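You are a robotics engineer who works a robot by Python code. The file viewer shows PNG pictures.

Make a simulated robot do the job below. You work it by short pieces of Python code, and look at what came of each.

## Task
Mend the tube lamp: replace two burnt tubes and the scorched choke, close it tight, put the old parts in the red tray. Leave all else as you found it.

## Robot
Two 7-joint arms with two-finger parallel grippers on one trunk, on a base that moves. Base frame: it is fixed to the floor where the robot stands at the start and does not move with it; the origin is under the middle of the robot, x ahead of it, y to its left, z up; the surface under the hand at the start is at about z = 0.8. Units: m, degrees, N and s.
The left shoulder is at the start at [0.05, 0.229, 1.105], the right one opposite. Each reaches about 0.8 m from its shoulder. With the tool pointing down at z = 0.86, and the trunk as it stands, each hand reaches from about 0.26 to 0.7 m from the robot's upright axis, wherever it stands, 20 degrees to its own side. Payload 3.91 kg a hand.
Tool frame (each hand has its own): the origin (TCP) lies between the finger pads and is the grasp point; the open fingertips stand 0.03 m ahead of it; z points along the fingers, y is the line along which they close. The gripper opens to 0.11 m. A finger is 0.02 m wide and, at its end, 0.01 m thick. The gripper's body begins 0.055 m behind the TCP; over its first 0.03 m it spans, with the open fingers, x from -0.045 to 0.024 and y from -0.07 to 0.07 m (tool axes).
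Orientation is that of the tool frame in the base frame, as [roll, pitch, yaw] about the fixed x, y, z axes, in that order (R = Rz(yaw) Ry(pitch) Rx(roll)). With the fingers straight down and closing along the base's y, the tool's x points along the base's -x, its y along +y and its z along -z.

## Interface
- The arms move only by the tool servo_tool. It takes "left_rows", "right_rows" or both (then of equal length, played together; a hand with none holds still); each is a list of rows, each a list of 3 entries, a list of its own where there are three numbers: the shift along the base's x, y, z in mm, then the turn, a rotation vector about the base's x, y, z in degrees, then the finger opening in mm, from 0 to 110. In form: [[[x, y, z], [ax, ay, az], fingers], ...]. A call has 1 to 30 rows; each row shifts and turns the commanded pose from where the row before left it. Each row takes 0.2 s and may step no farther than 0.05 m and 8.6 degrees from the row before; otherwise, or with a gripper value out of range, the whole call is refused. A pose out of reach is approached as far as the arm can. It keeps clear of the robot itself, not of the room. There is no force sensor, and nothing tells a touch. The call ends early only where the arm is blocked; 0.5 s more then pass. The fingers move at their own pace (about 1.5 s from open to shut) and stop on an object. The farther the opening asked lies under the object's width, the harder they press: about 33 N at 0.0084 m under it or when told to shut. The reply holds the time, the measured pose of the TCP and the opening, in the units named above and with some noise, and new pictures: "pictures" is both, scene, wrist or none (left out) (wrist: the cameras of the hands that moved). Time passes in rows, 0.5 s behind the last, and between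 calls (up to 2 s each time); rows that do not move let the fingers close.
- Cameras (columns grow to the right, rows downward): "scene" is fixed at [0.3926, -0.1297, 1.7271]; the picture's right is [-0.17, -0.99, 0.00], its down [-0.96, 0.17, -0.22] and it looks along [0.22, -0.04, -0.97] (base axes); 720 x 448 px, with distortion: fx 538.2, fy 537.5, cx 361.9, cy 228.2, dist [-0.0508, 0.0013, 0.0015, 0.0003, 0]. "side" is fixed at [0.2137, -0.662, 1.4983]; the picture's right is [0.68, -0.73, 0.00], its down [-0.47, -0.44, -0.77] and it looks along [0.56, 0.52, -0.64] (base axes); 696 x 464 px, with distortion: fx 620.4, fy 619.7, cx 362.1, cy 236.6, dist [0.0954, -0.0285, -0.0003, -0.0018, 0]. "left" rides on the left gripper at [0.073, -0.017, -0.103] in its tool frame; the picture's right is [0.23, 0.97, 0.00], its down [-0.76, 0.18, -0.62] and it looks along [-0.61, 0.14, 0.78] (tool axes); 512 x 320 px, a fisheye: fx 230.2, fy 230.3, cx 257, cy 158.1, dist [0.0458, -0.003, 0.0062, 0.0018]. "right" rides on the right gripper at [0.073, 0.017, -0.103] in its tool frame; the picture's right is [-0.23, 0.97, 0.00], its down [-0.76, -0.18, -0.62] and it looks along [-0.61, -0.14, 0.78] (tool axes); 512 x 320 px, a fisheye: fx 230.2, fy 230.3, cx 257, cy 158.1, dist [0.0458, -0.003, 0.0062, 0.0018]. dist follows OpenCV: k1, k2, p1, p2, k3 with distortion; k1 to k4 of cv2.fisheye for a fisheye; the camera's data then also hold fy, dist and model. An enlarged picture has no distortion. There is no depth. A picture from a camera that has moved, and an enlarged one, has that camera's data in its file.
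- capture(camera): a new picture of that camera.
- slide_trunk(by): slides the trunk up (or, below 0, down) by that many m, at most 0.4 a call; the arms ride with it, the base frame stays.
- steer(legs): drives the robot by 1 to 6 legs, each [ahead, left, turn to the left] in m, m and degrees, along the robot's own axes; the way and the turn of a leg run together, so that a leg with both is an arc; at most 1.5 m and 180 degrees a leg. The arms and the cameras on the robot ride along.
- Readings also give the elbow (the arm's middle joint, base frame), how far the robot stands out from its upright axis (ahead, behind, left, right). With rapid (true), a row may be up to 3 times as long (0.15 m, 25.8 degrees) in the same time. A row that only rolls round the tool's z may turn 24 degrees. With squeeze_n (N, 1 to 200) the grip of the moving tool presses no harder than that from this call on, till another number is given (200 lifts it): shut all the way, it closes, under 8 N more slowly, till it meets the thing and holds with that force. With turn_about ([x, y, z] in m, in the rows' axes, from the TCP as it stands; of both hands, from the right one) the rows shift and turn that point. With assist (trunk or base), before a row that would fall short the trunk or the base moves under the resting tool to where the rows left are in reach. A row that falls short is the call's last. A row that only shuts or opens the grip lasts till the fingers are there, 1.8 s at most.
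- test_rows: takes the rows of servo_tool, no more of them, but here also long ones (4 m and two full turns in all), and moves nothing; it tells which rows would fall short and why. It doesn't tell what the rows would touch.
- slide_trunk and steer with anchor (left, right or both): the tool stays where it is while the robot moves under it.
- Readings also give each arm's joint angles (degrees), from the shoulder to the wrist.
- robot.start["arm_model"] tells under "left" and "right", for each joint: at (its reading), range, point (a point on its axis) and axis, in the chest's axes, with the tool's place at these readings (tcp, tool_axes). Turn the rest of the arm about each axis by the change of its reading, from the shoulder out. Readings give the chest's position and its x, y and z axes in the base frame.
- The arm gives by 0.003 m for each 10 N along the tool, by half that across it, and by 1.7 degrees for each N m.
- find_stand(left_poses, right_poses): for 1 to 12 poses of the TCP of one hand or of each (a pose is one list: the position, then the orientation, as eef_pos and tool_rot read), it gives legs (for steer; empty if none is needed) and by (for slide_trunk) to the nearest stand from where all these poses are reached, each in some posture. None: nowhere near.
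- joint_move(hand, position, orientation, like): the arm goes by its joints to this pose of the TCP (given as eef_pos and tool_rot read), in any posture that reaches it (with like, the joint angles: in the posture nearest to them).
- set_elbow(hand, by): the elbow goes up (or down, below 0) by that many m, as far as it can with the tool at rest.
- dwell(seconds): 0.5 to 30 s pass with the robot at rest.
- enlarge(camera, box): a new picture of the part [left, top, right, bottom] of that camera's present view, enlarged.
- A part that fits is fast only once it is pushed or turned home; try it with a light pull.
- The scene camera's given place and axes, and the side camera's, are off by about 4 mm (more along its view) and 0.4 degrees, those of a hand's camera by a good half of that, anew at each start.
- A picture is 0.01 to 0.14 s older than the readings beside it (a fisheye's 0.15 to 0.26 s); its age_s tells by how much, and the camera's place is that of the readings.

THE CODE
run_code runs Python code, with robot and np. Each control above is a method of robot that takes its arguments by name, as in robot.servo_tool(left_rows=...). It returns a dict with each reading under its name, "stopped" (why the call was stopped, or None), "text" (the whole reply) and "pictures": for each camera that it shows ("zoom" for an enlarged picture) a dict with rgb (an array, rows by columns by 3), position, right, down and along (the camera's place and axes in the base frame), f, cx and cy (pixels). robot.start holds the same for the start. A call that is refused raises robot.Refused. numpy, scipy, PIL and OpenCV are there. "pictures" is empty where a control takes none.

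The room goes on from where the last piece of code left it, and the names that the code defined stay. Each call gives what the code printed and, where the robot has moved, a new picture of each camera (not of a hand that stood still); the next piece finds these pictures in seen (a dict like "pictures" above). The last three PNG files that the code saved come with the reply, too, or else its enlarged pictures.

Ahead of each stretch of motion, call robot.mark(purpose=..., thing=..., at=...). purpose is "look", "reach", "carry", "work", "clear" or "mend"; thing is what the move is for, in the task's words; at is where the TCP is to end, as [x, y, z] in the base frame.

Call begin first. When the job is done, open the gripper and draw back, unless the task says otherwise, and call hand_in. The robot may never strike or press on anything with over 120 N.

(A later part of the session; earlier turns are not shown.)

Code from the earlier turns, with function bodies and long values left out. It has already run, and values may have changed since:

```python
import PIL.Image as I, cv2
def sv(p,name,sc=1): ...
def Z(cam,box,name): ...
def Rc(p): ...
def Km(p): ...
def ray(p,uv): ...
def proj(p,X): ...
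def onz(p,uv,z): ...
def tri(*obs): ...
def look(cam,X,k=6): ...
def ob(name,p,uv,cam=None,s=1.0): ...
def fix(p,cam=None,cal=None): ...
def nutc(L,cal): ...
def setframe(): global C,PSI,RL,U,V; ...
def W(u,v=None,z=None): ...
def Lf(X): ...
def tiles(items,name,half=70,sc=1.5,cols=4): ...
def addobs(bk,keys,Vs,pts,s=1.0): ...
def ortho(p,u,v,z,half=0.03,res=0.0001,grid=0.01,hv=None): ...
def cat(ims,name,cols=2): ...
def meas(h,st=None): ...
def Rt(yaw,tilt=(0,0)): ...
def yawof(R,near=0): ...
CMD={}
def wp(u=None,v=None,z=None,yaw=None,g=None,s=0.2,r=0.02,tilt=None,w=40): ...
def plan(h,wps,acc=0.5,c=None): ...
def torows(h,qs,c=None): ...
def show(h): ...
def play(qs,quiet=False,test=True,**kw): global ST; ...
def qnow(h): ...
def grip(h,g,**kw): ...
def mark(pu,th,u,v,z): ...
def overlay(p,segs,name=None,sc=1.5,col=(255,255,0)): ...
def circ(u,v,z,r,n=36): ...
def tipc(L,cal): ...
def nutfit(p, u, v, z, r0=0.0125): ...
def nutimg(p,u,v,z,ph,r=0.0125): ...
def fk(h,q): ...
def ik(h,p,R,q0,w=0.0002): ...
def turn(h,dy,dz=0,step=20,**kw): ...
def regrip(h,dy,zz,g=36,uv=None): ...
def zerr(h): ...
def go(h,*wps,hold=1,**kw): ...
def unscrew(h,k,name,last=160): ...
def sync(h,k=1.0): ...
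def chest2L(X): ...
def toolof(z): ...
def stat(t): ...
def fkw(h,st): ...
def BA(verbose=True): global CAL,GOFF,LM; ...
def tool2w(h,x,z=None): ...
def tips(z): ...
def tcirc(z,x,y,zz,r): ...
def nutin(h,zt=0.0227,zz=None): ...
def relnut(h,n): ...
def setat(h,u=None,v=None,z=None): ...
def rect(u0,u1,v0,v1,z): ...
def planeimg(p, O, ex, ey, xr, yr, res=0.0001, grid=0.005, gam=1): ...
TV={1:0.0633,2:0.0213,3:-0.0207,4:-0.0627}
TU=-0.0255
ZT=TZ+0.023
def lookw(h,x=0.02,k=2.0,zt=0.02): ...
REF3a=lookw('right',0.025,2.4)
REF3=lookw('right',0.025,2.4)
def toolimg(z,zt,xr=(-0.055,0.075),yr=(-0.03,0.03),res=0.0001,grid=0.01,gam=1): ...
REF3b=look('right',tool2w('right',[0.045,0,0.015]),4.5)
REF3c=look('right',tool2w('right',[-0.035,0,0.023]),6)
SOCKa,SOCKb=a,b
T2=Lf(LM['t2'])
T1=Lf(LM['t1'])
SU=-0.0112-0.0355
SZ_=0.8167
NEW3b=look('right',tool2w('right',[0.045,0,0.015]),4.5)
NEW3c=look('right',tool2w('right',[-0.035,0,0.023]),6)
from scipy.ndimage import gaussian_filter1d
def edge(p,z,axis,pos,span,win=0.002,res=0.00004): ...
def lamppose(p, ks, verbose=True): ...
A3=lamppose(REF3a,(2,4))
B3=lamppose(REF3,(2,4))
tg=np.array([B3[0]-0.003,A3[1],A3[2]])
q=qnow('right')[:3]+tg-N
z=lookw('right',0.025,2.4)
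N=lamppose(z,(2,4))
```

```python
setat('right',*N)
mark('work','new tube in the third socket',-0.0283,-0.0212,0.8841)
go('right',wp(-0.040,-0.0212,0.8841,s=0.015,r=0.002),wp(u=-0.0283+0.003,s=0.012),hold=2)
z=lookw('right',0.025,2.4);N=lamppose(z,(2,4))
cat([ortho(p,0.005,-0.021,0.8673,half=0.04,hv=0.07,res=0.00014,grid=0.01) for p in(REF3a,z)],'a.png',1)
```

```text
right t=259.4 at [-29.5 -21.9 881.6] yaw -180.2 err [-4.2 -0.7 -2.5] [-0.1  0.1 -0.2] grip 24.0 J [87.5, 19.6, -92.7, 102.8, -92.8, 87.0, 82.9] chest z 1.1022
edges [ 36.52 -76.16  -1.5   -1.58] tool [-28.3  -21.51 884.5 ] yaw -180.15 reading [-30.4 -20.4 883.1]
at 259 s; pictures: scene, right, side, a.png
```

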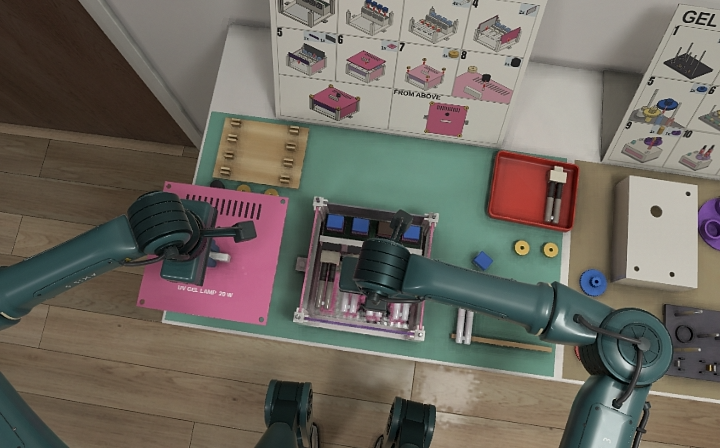

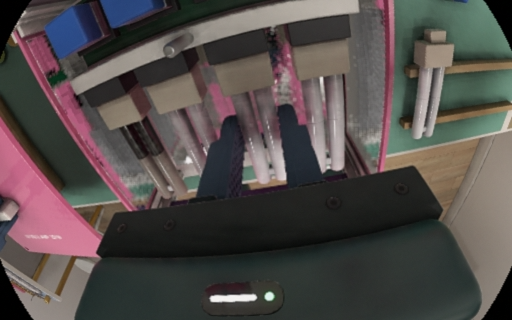

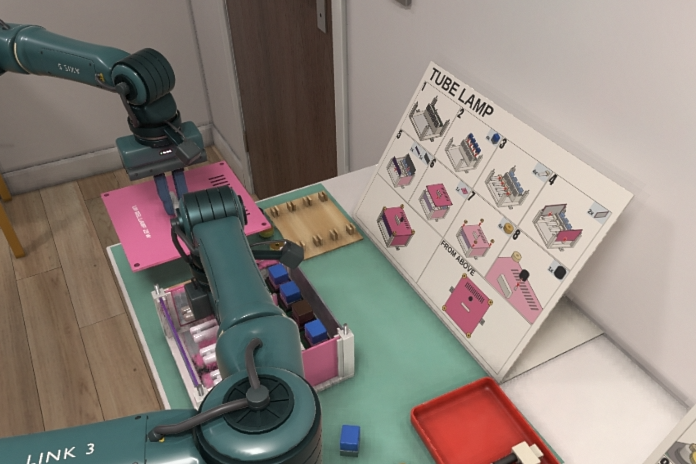

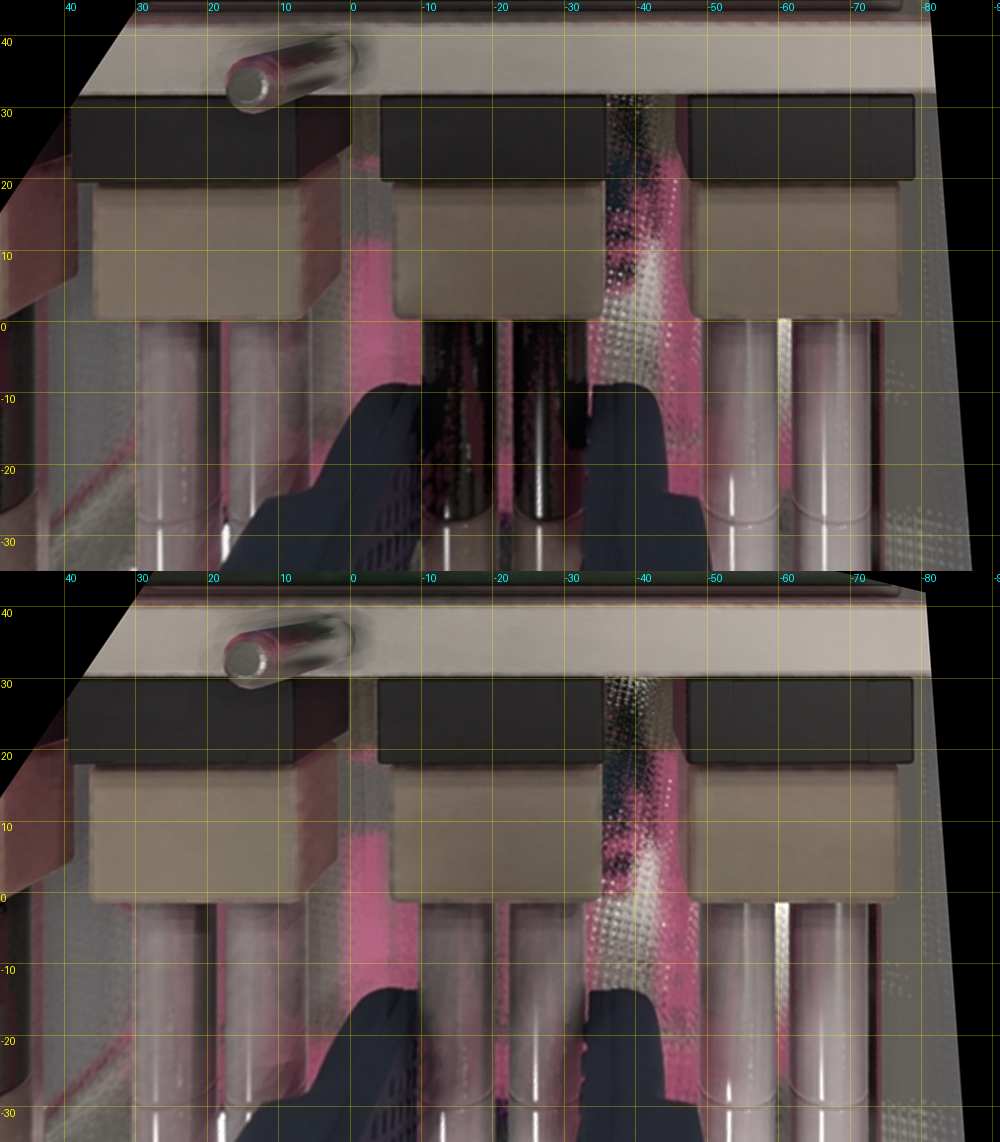

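```python
go('right',wp(u=-0.0283-0.001,s=0.01),hold=2)
z=lookw('right',0.025,2.4);N=lamppose(z,(2,4))
def nearedges(z,ks=(1,2,3,4)): return np.round([edge(z,0.8673,'u',0,(TV[k]-.011,TV[k]+.011),0.004)*1000 for k in ks],2)
print(nearedges(z,(2,3,4)))
```

```text
right t=260.7 at [-29.5 -21.9 881.5] yaw -180.2 err [-0.2 -0.7 -2.6] [-0.1  0.  -0.2] grip 24.0 J [87.5, 19.6, -92.7, 103.1, -93.0, 87.1, 83.2] chest z 1.1025
edges [ 36.56 -76.16  -1.46  -1.54] tool [-28.39 -21.45 884.33] yaw -180.18 reading [-30.4 -20.4 883. ]
[-1.46 -1.5  -1.54]
at 261 s; pictures: scene, side, 515_zoom.png
```

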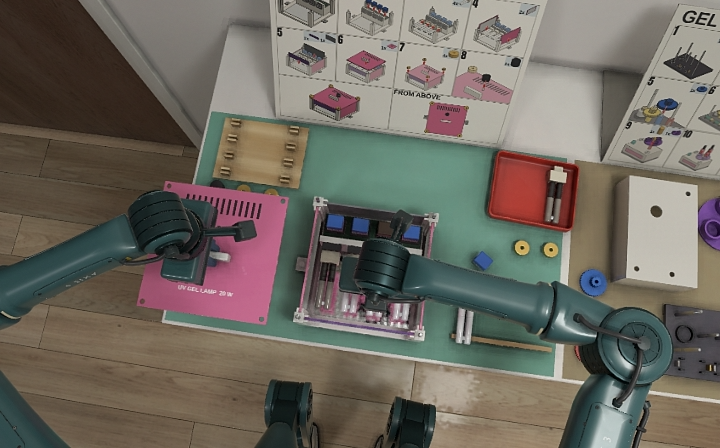

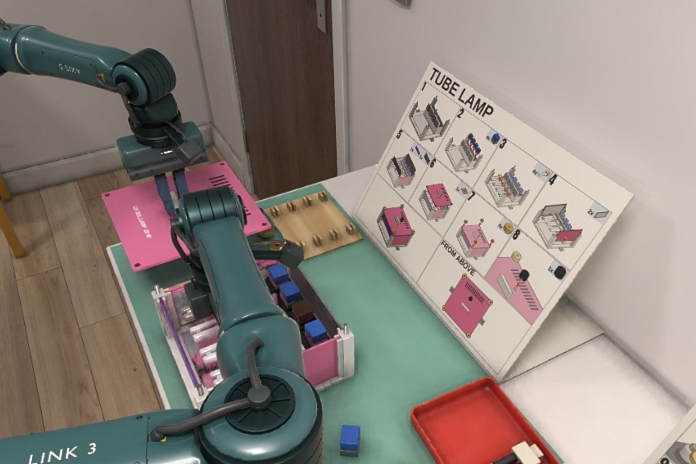

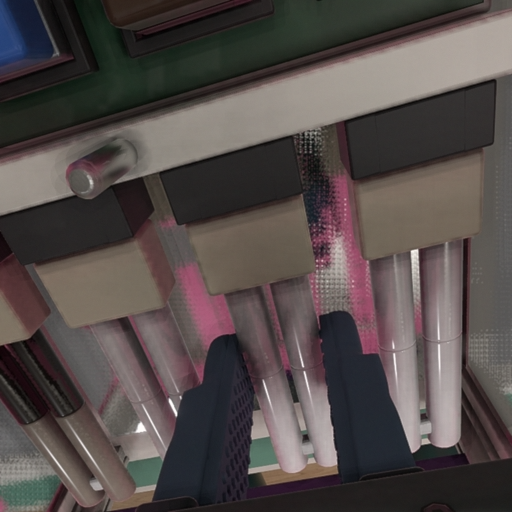

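```python
mark('clear','new tube in the third socket',-0.029,-0.021,0.91)
grip('right',30)
mark('reach','burnt tube, first from the left',TU,TV[1]-0.0005,0.8841)
go('right',wp(z=0.915,s=0.08,r=0.008),wp(TU,TV[1]-0.0008,0.915,s=0.12,r=0.006),wp(z=0.9,s=0.04),hold=2)
z=look('right',W(0.0,0.03,0.867),2.0)
def lamppose2(p,Ledge,Redge,ks,verbose=True):
    zb=0.8673;L=edge(p,zb,'v',Ledge,(0.003,0.016));Rr=edge(p,zb,'v',Redge,(0.003,0.016))
    n0=edge(p,zb,'u',0,(TV[ks[0]]-.011,TV[ks[0]]+.011),0.003);n1=edge(p,zb,'u',0,(TV[ks[1]]-.011,TV[ks[1]]+.011),0.003)
    c=Lf(fix(p)['position']);t=Lf(toolof(p)[0]);s=(Ledge-Redge)/(L-Rr)
    out=t+np.array([0-s*((n0+n1)/2-c[0]),(Ledge+Redge)/2-s*((L+Rr)/2-c[1]),zb+s*(c[2]-zb)])-c
    if verbose: print('edges',np.round(np.array([L,Rr,n0,n1])*1000,2),'tool',(out*1000).round(2),'reading',(t*1000).round(1))
    return out
N=lamppose(z,(1,3));print(nearedges(z))
cat([ortho(z,-0.005,0.035,zz,half=0.04,hv=0.075,res=0.00014,grid=0.01) for zz in(0.8673,0.886)],'a.png',1)
```

```text
right t=261.3 at [-27.8 -20.6 883.8] yaw -180.2 err [ 1.5  0.6 -0.3] [ 0.   0.1 -0.2] grip 30.1 J [87.6, 19.6, -92.6, 103.0, -92.8, 87.2, 83.1] chest z 1.1025
right t=263.8 at [-26.3  62.8 899.4] yaw -180.2 err [-0.8  0.3 -0.6] [-0.1  0.1 -0.2] grip 30.1 J [88.8, 4.5, -91.2, 90.1, -91.0, 88.7, 85.3] chest z 1.1025
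edges [ 78.56 -33.72  -0.22  -0.06] tool [-26.46  62.16 900.36] yaw -180.28 reading [-27.3  62.9 898.3]
[-0.22  0.14 -0.06  0.02]
at 264 s; pictures: scene, right, side, a.png
```

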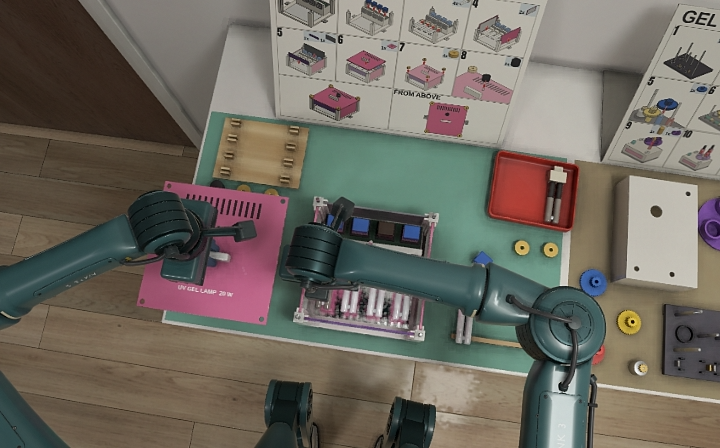

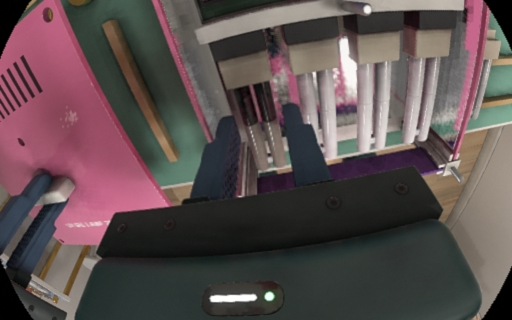

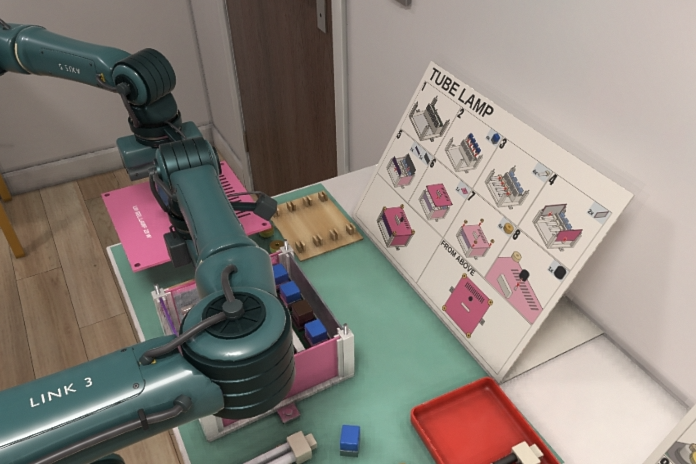

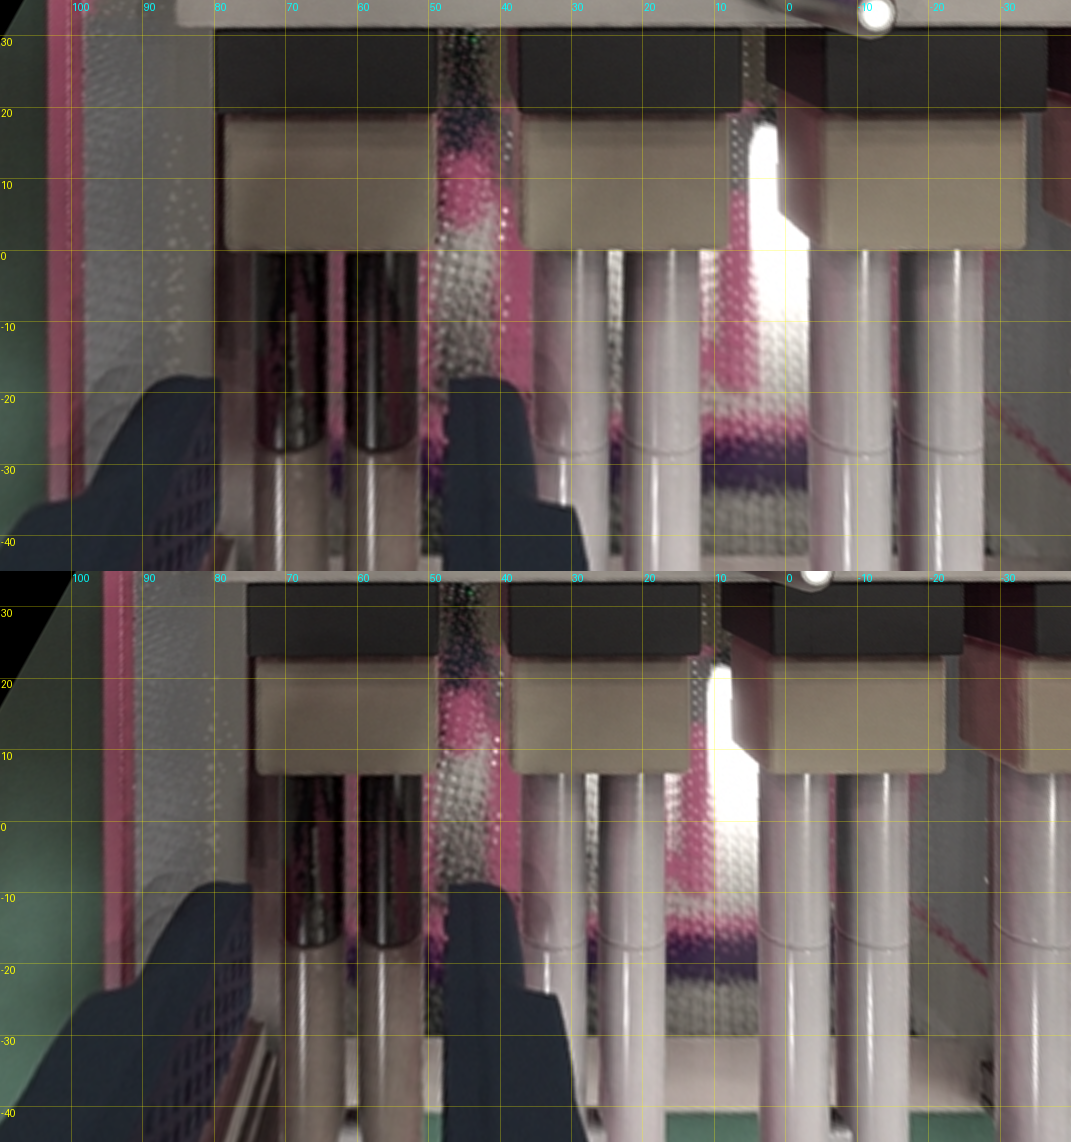

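```python
setat('right',*N)
go('right',wp(TU,0.0625,0.8841,s=0.03))
grip('right',0,squeeze_n=24)
def lk1(): return look('right',W(0.0,0.0,0.867),2.2)
REF1a=lk1();A1=lamppose(REF1a,(2,4));lamppose(REF1a,(1,3))
mark('work','burnt tube, first from the left',TU-0.0135,TV[1],0.884)
go('right',wp(u=TU-0.0135,s=0.015),hold=2)
REF1=lk1();B1=lamppose(REF1,(2,4))
REF1b=look('right',tool2w('right',[0.045,0,0.015]),4.5);REF1c=look('right',tool2w('right',[-0.035,0,0.023]),6)
cat([ortho(p,0.005,0.0,0.8673,half=0.035,hv=0.09,res=0.00016,grid=0.01) for p in(REF1a,REF1)],'a.png',1)
```

```text
right t=265.3 at [-24.   63.2 883.1] yaw -180.2 err [ 1.5  0.7 -1. ] [-0.1  0.1 -0.2] grip 30.1 J [87.4, 4.2, -92.4, 89.3, -92.4, 87.3, 84.8] chest z 1.1025
right t=266.4 at [-24.   63.4 883. ] yaw -180.2 err [ 1.5  0.9 -1.1] [ 0.   0.1 -0.2] grip 24.1 J [87.4, 4.2, -92.4, 89.3, -92.4, 87.3, 84.8] chest z 1.1025
edges [ 36.04 -76.96  -1.54  -1.38] tool [-24.84  62.84 883.51] yaw -180.27 reading [-26.7  62.5 882.5]
edges [ 75.8  -35.28  -1.62  -1.42] tool [-23.92  64.23 885.57] yaw -180.30 reading [-26.7  62.5 882.5]
right t=268.3 at [-37.   62.3 882.6] yaw -180.2 err [ 2.  -0.2 -1.5] [ 0.   0.1 -0.2] grip 24.1 J [87.3, 4.5, -92.6, 92.1, -92.7, 87.3, 87.3] chest z 1.1025
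edges [ 34.64 -77.48  -2.26   0.46] tool [-36.05  64.62 883.89] yaw -182.09 reading [-37.6  62.8 881.9]
at 268 s; pictures: scene, right, side, a.png
```

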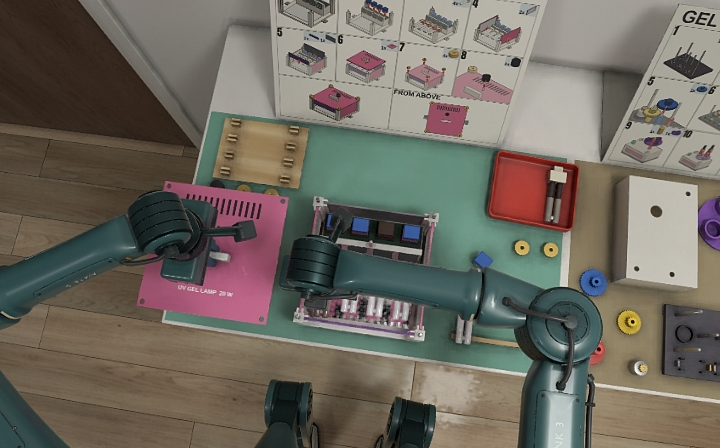

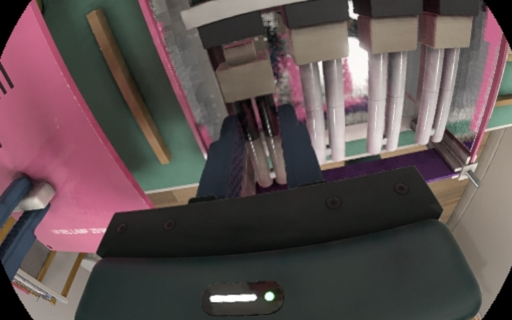

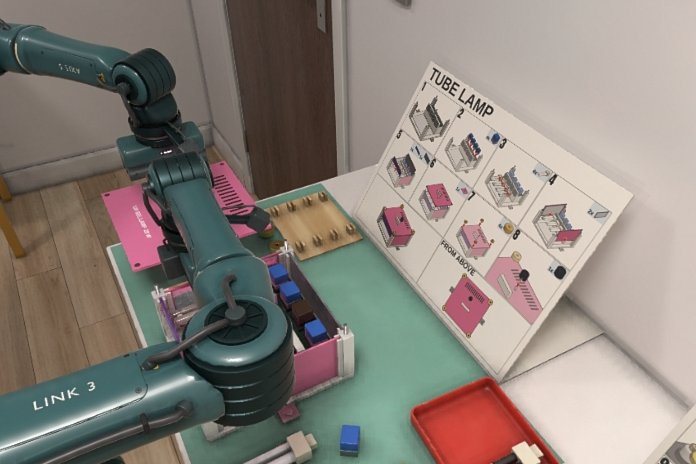

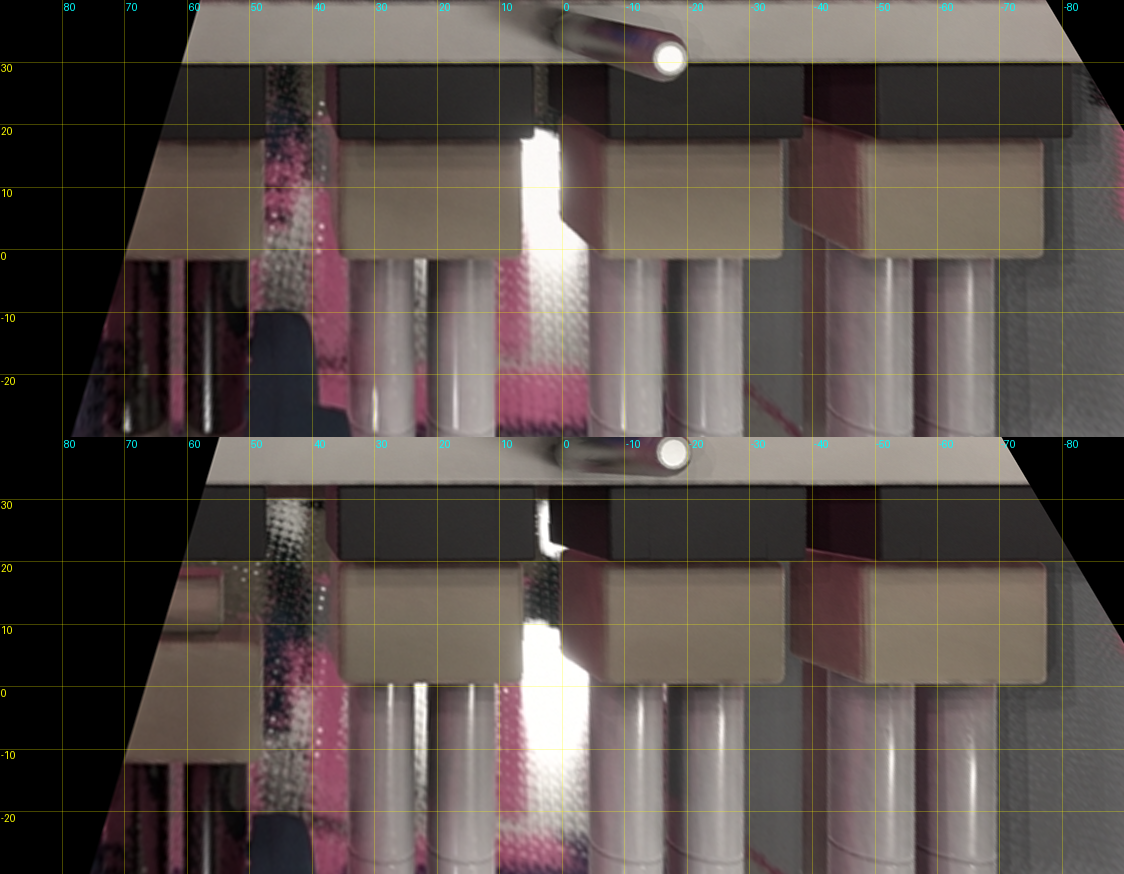

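```python
setat('right',u=Lf(CMD['right']['p'])[0]+0.001)
mark('carry','burnt tube to the red tray',0.187,-0.268,0.834)
go('right',wp(-0.0388,z=0.955,s=0.08,r=0.008),wp(0.165,-0.245,0.945,-182.7,r=0.04),wp(0.1875,-0.267,0.885,r=0.015),wp(z=0.8345,s=0.05),hold=1)
mark('clear','burnt tube in the red tray',0.187,-0.268,0.88)
grip('right',32)
mark('reach','spare tube',SU,T1[1],0.841)
go('right',wp(z=0.9,s=0.12,r=0.015),wp(SU,T1[1],0.9,-180,35,r=0.02),wp(z=0.864,s=0.06),hold=2)
z=lookw('right',0.01,2.2,0.04);t=Lf(toolof(z)[0]);print(t)
e=[edge(z,0.8247,'v',T1[1]+0.015,(-0.019,-0.006),0.004),edge(z,0.8247,'v',T1[1]-0.015,(-0.019,-0.006),0.004),edge(z,0.8247,'u',-0.021,(T1[1]-.011,T1[1]+.011),0.004)];print(np.round(e,4))
ortho(z,-0.04,T1[1],0.8247,half=0.06,hv=0.03,res=0.00012).save('a.png')
```

```text
right t=273.2 at [ 186.9 -266.2  836.8] yaw -182.7 err [-0.6  0.8  2.3] [-0.2 -0.4 -0. ] grip 24.1 J [82.0, 26.4, -89.4, 47.1, -93.6, 82.7, 23.2] chest z 1.1032
right t=273.8 at [ 188.8 -266.7  834.4] yaw -182.9 err [ 1.3  0.3 -0.1] [-0.1  0.1 -0.2] grip 32.0 J [81.9, 25.9, -89.4, 46.1, -93.4, 82.9, 22.7] chest z 1.1031
right t=277.3 at [ -47.2 -173.9  861.5] yaw -180.1 err [-0.5  0.1 -2.5] [ 0.1 -0.1 -0.1] grip 34.4 J [84.2, 48.5, -93.2, 119.4, -97.2, 85.3, 70.9] chest z 1.1033
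[-0.0488 -0.1745  0.863 ]
[-0.16   -0.19   -0.0214]
at 277 s; pictures: scene, right, side, a.png
```

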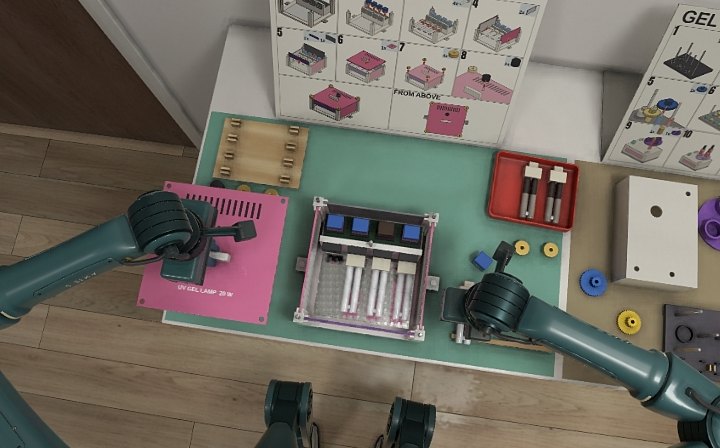

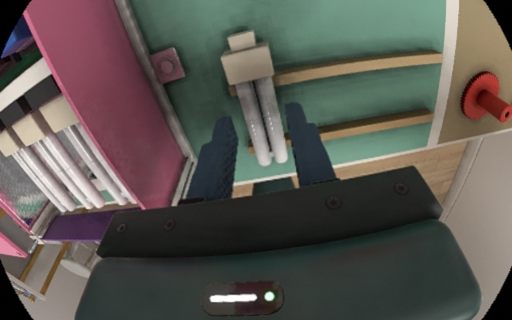

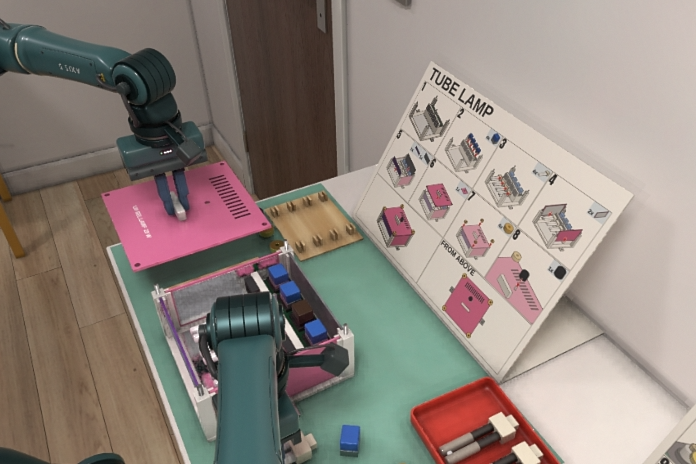

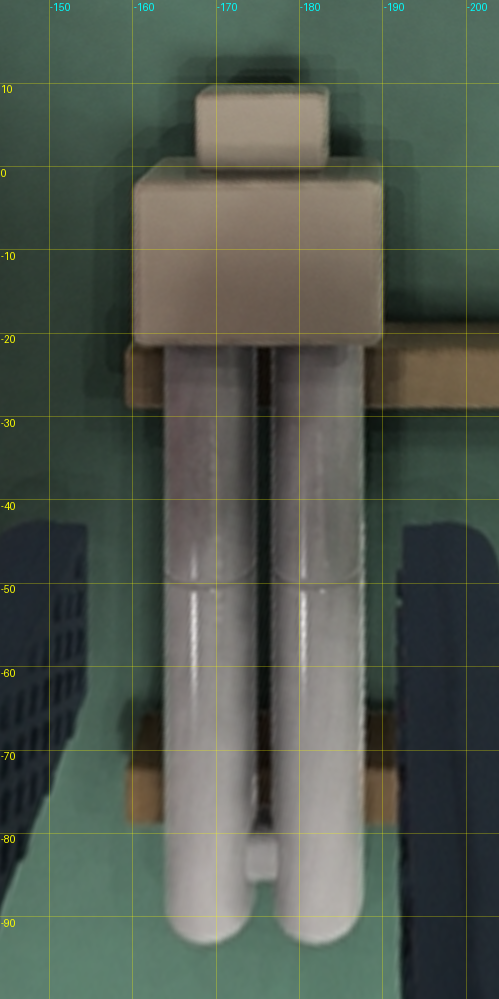

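```python
setat('right',-0.0488,-0.1745,0.863)
go('right',wp(-0.0478,-0.1748,0.8407,s=0.04))
grip('right',0,squeeze_n=24)
mark('carry','new tube to the first socket',TU-0.0155,TV[1],0.884)
go('right',wp(z=0.945,s=0.12,r=0.015),wp(TU-0.016,-0.11,0.958,r=0.02),wp(TU-0.016,0.062,0.955,r=0.012),wp(z=0.912,s=0.06),hold=2)
NEW1b=look('right',tool2w('right',[0.045,0,0.015]),4.5);NEW1c=look('right',tool2w('right',[-0.035,0,0.023]),6)
cat([toolimg(p,0.016,xr=(0.015,0.065),yr=(-0.022,0.022),res=0.00007,grid=0.005) for p in(REF1b,NEW1b)],'a.png',2)
cat([toolimg(p,0.024,xr=(-0.06,-0.02),yr=(-0.022,0.022),res=0.00007,grid=0.005) for p in(REF1c,NEW1c)],'b.png',2)
def sockpose(p,ka=2,kb=4,verbose=True):
    zb=0.8714;La,Ra=TV[ka]+0.0153,TV[kb]-0.0153
    L=edge(p,zb,'v',La,(0.022,0.029),0.003);Rr=edge(p,zb,'v',Ra,(0.022,0.029),0.003)
    n0=edge(p,zb,'u',0.032,(TV[ka]-.011,TV[ka]+.011),0.004);n1=edge(p,zb,'u',0.032,(TV[kb]-.011,TV[kb]+.011),0.004)
    c=Lf(fix(p)['position']);t=Lf(toolof(p)[0]);s=(La-Ra)/(L-Rr)
    out=t+np.array([0.032-s*((n0+n1)/2-c[0]),(La+Ra)/2-s*((L+Rr)/2-c[1]),zb+s*(c[2]-zb)])-c
    if verbose: print('edges',np.round(np.array([L,Rr,n0,n1])*1000,2),'tool',(out*1000).round(2),'reading',(t*1000).round(1))
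    return out
z=lk1()
A1=sockpose(REF1a);B1=sockpose(REF1);N=sockpose(z)
cat([ortho(p,0.015,0.0,0.8714,half=0.03,hv=0.09,res=0.00016,grid=0.01) for p in(REF1,z)],'c.png',1)
```

```text
right t=278.6 at [ -45.9 -173.9  839.8] yaw -180.1 err [ 1.9  0.9 -0.9] [ 0.1 -0.1 -0.1] grip 34.4 J [81.5, 48.0, -94.7, 118.1, -100.3, 83.1, 70.5] chest z 1.1033
right t=279.4 at [ -45.9 -173.8  839.8] yaw -180.1 err [ 1.9  1.  -0.9] [ 0.1 -0.1 -0.1] grip 24.3 J [81.5, 48.0, -94.7, 118.1, -100.3, 83.1, 70.5] chest z 1.1033
right t=283.1 at [-38.8  63.2 912.4] yaw -180.1 err [2.7 1.2 0.4] [ 0.1 -0.1 -0.1] grip 24.3 J [89.1, 4.5, -90.1, 92.7, -91.0, 89.9, 87.8] chest z 1.1067
edges [ 38.34 -79.86  30.5   30.66] tool [-25.86  60.48 878.98] reading [-26.7  62.5 882.5]
edges [ 36.42 -75.06  32.58  32.54] tool [-38.01  63.23 885.1 ] reading [-37.6  62.8 881.9]
edges [ 37.42 -76.42  31.82  31.9 ] tool [-39.79  63.58 911.49] reading [-39.9  64.3 910.5]
at 283 s; pictures: scene, right, side, a.png, b.png, c.png
```

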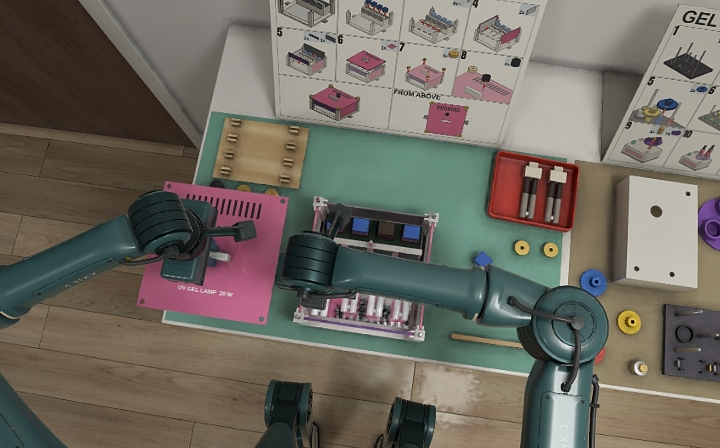

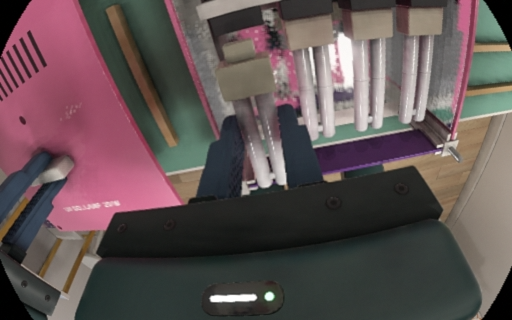

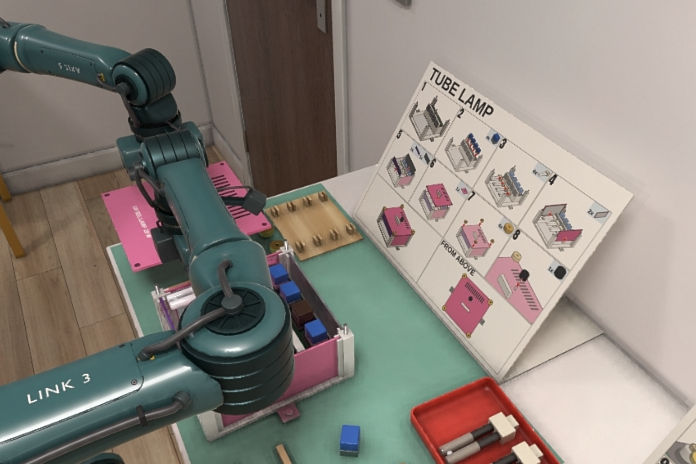

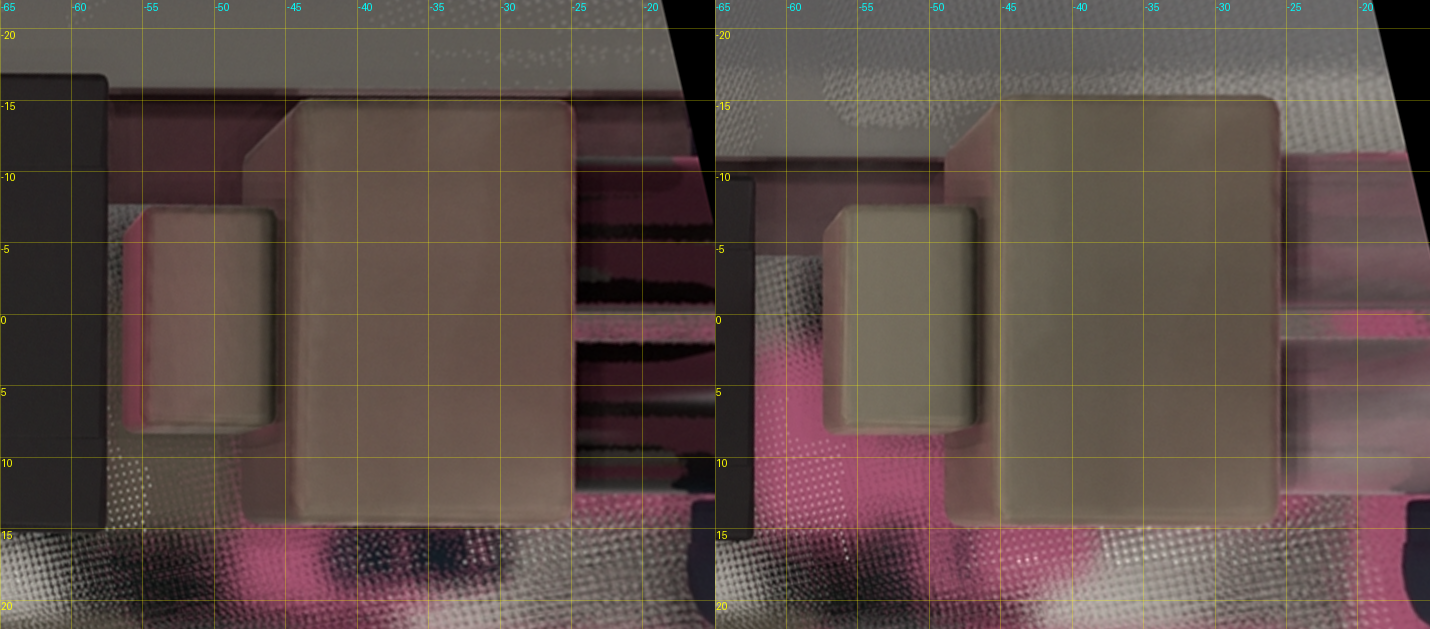

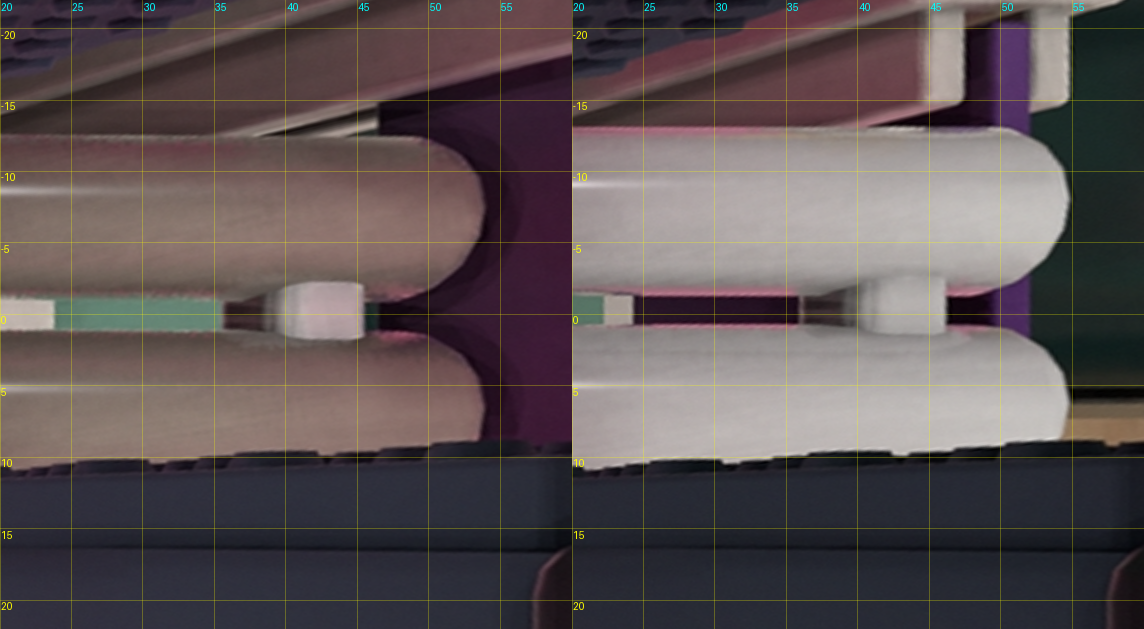

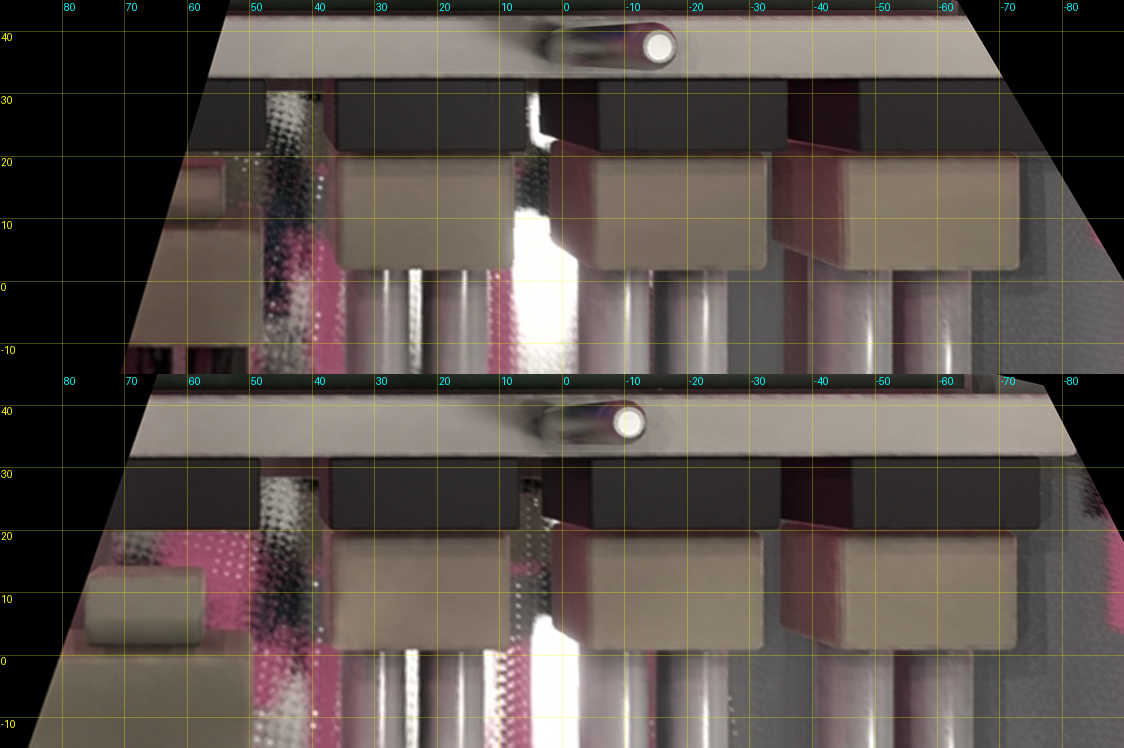

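```python
def pose1(p,verbose=True):
    zb=0.8673;La,Ra=TV[2]-0.015,TV[4]-0.015
    L=edge(p,zb,'v',La+0.0005,(0.003,0.016),0.0025);Rr=edge(p,zb,'v',Ra+0.001,(0.003,0.016),0.0025)
    ns=[edge(p,zb,'u',0,(TV[k]-.009,TV[k]+.009),0.003) for k in(2,3,4)];n0=np.median(ns)
    c=Lf(fix(p)['position']);t=Lf(toolof(p)[0]);s=(La-Ra)/(L-Rr)
    out=t+np.array([0-s*(n0-c[0]),La-s*(L-c[1]),zb+s*(c[2]-zb)])-c
    if verbose: print('edges',np.round(np.array([L,Rr]+ns)*1000,2),'tool',(out*1000).round(2),'reading',(t*1000).round(1))
    return out
A1=pose1(REF1a);B1=pose1(REF1);N=pose1(z)
setat('right',*N)
ZI=(A1[2]+B1[2])/2-0.001
go('right',wp(B1[0]-0.003,A1[1],0.900,s=0.03,r=0.003),wp(z=ZI,s=0.03),hold=2)
z=lk1();N=pose1(z);print(ZI)
z2=lookw('right',0.045,3.0)
cat([ortho(p,0.005,0.0,0.8673,half=0.035,hv=0.09,res=0.00016,grid=0.01) for p in(REF1,z)],'a.png',1)
ortho(z2,0.005,0.05,0.8673,half=0.03,hv=0.05,res=0.0001,grid=0.01).save('b.png')
```

```text
edges [  6.52 -76.98  -1.54  -1.42  -1.34] tool [-25.03  62.51 883.17] reading [-26.7  62.5 882.5]
edges [  6.36 -77.46  -0.74   0.5    0.46] tool [-37.97  62.78 882.17] reading [-37.6  62.8 881.9]
edges [  7.28 -76.18  -0.02  -0.1   -0.1 ] tool [-39.62  63.61 911.48] reading [-39.9  64.3 910.5]
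right t=285.0 at [-40.   63.1 881.4] yaw -180.1 err [ 0.9  0.6 -0.3] [ 0.1 -0.1 -0.1] grip 24.3 J [86.4, 4.7, -92.5, 92.8, -93.7, 87.4, 87.9] chest z 1.1067
edges [  5.52 -78.34  -1.18  -1.18  -1.22] tool [-40.41  62.54 882.91] reading [-41.6  61.7 882.7]
0.88167020599676
at 285 s; pictures: scene, right, side, a.png, b.png
```

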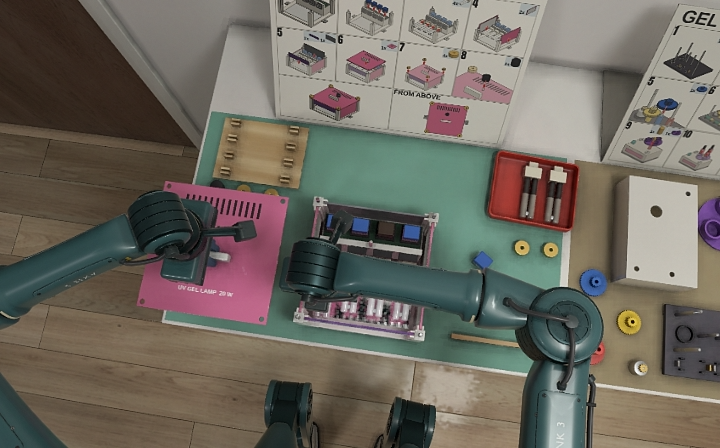

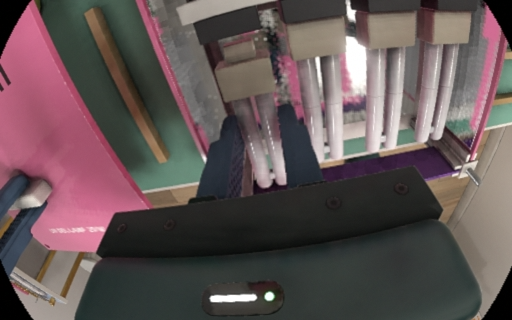

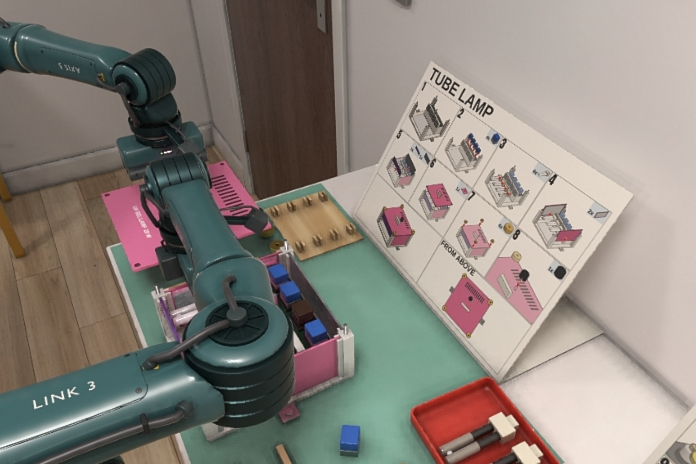

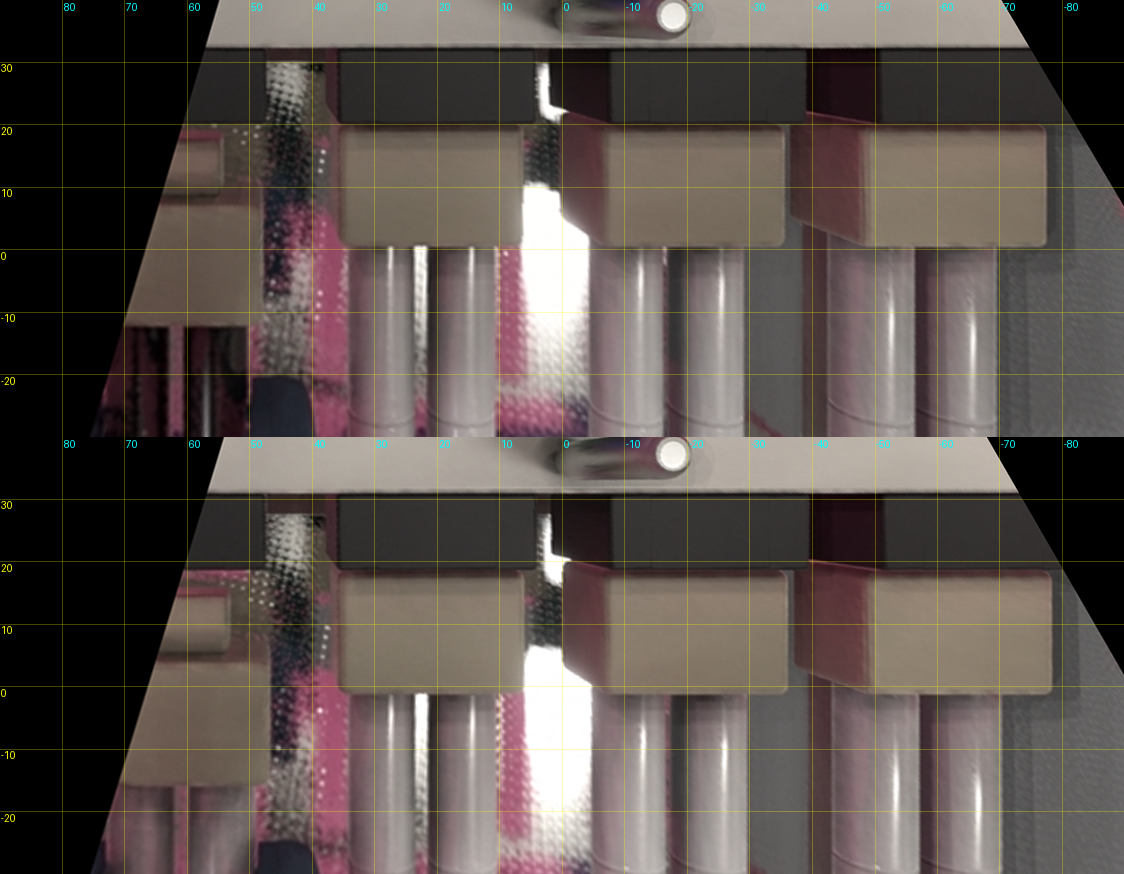

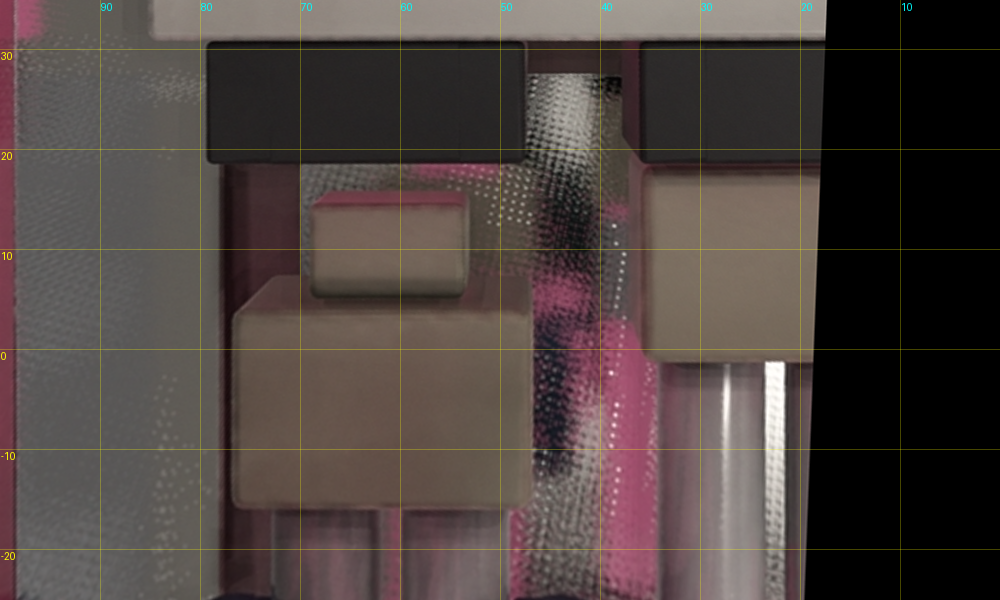

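```python
setat('right',*N)
mark('work','new tube in the first socket',-0.0256,0.0633,0.882)
go('right',wp(-0.038,N[1]+0.0008,N[2]-0.0009,s=0.012,r=0.001),wp(u=-0.0256+0.003,s=0.012),hold=2)
z2=lookw('right',0.03,2.6);print(nearedges(z2,(1,2)));z=lk1();N=pose1(z)
if abs(np.diff(nearedges(z2,(1,2)))[0])<0.4:
    go('right',wp(u=-0.0256-0.001,s=0.01),hold=2)
    z2=lookw('right',0.03,2.6);print(nearedges(z2,(1,2)))
ortho(z2,0.005,0.05,0.8673,half=0.03,hv=0.05,res=0.0001,grid=0.01).save('b.png')
```

```text
right t=287.5 at [-25.4  63.  881.2] yaw -180.0 err [-2.8 -0.4 -0.8] [ 0.   0.1 -0. ] grip 24.3 J [86.4, 4.1, -92.5, 89.3, -93.5, 87.3, 84.7] chest z 1.1076
[0.62 0.58]
edges [  7.72 -75.78   0.62   0.62   0.58] tool [-26.43  62.55 880.91] reading [-26.1  63.7 880.2]
right t=288.8 at [-25.5  62.9 881.1] yaw -180.1 err [ 1.1 -0.4 -0.9] [-0.   0.  -0.1] grip 24.3 J [86.4, 4.2, -92.4, 89.6, -93.6, 87.3, 85.0] chest z 1.107
[0.78 0.78]
at 289 s; pictures: scene, right, side, b.png
```

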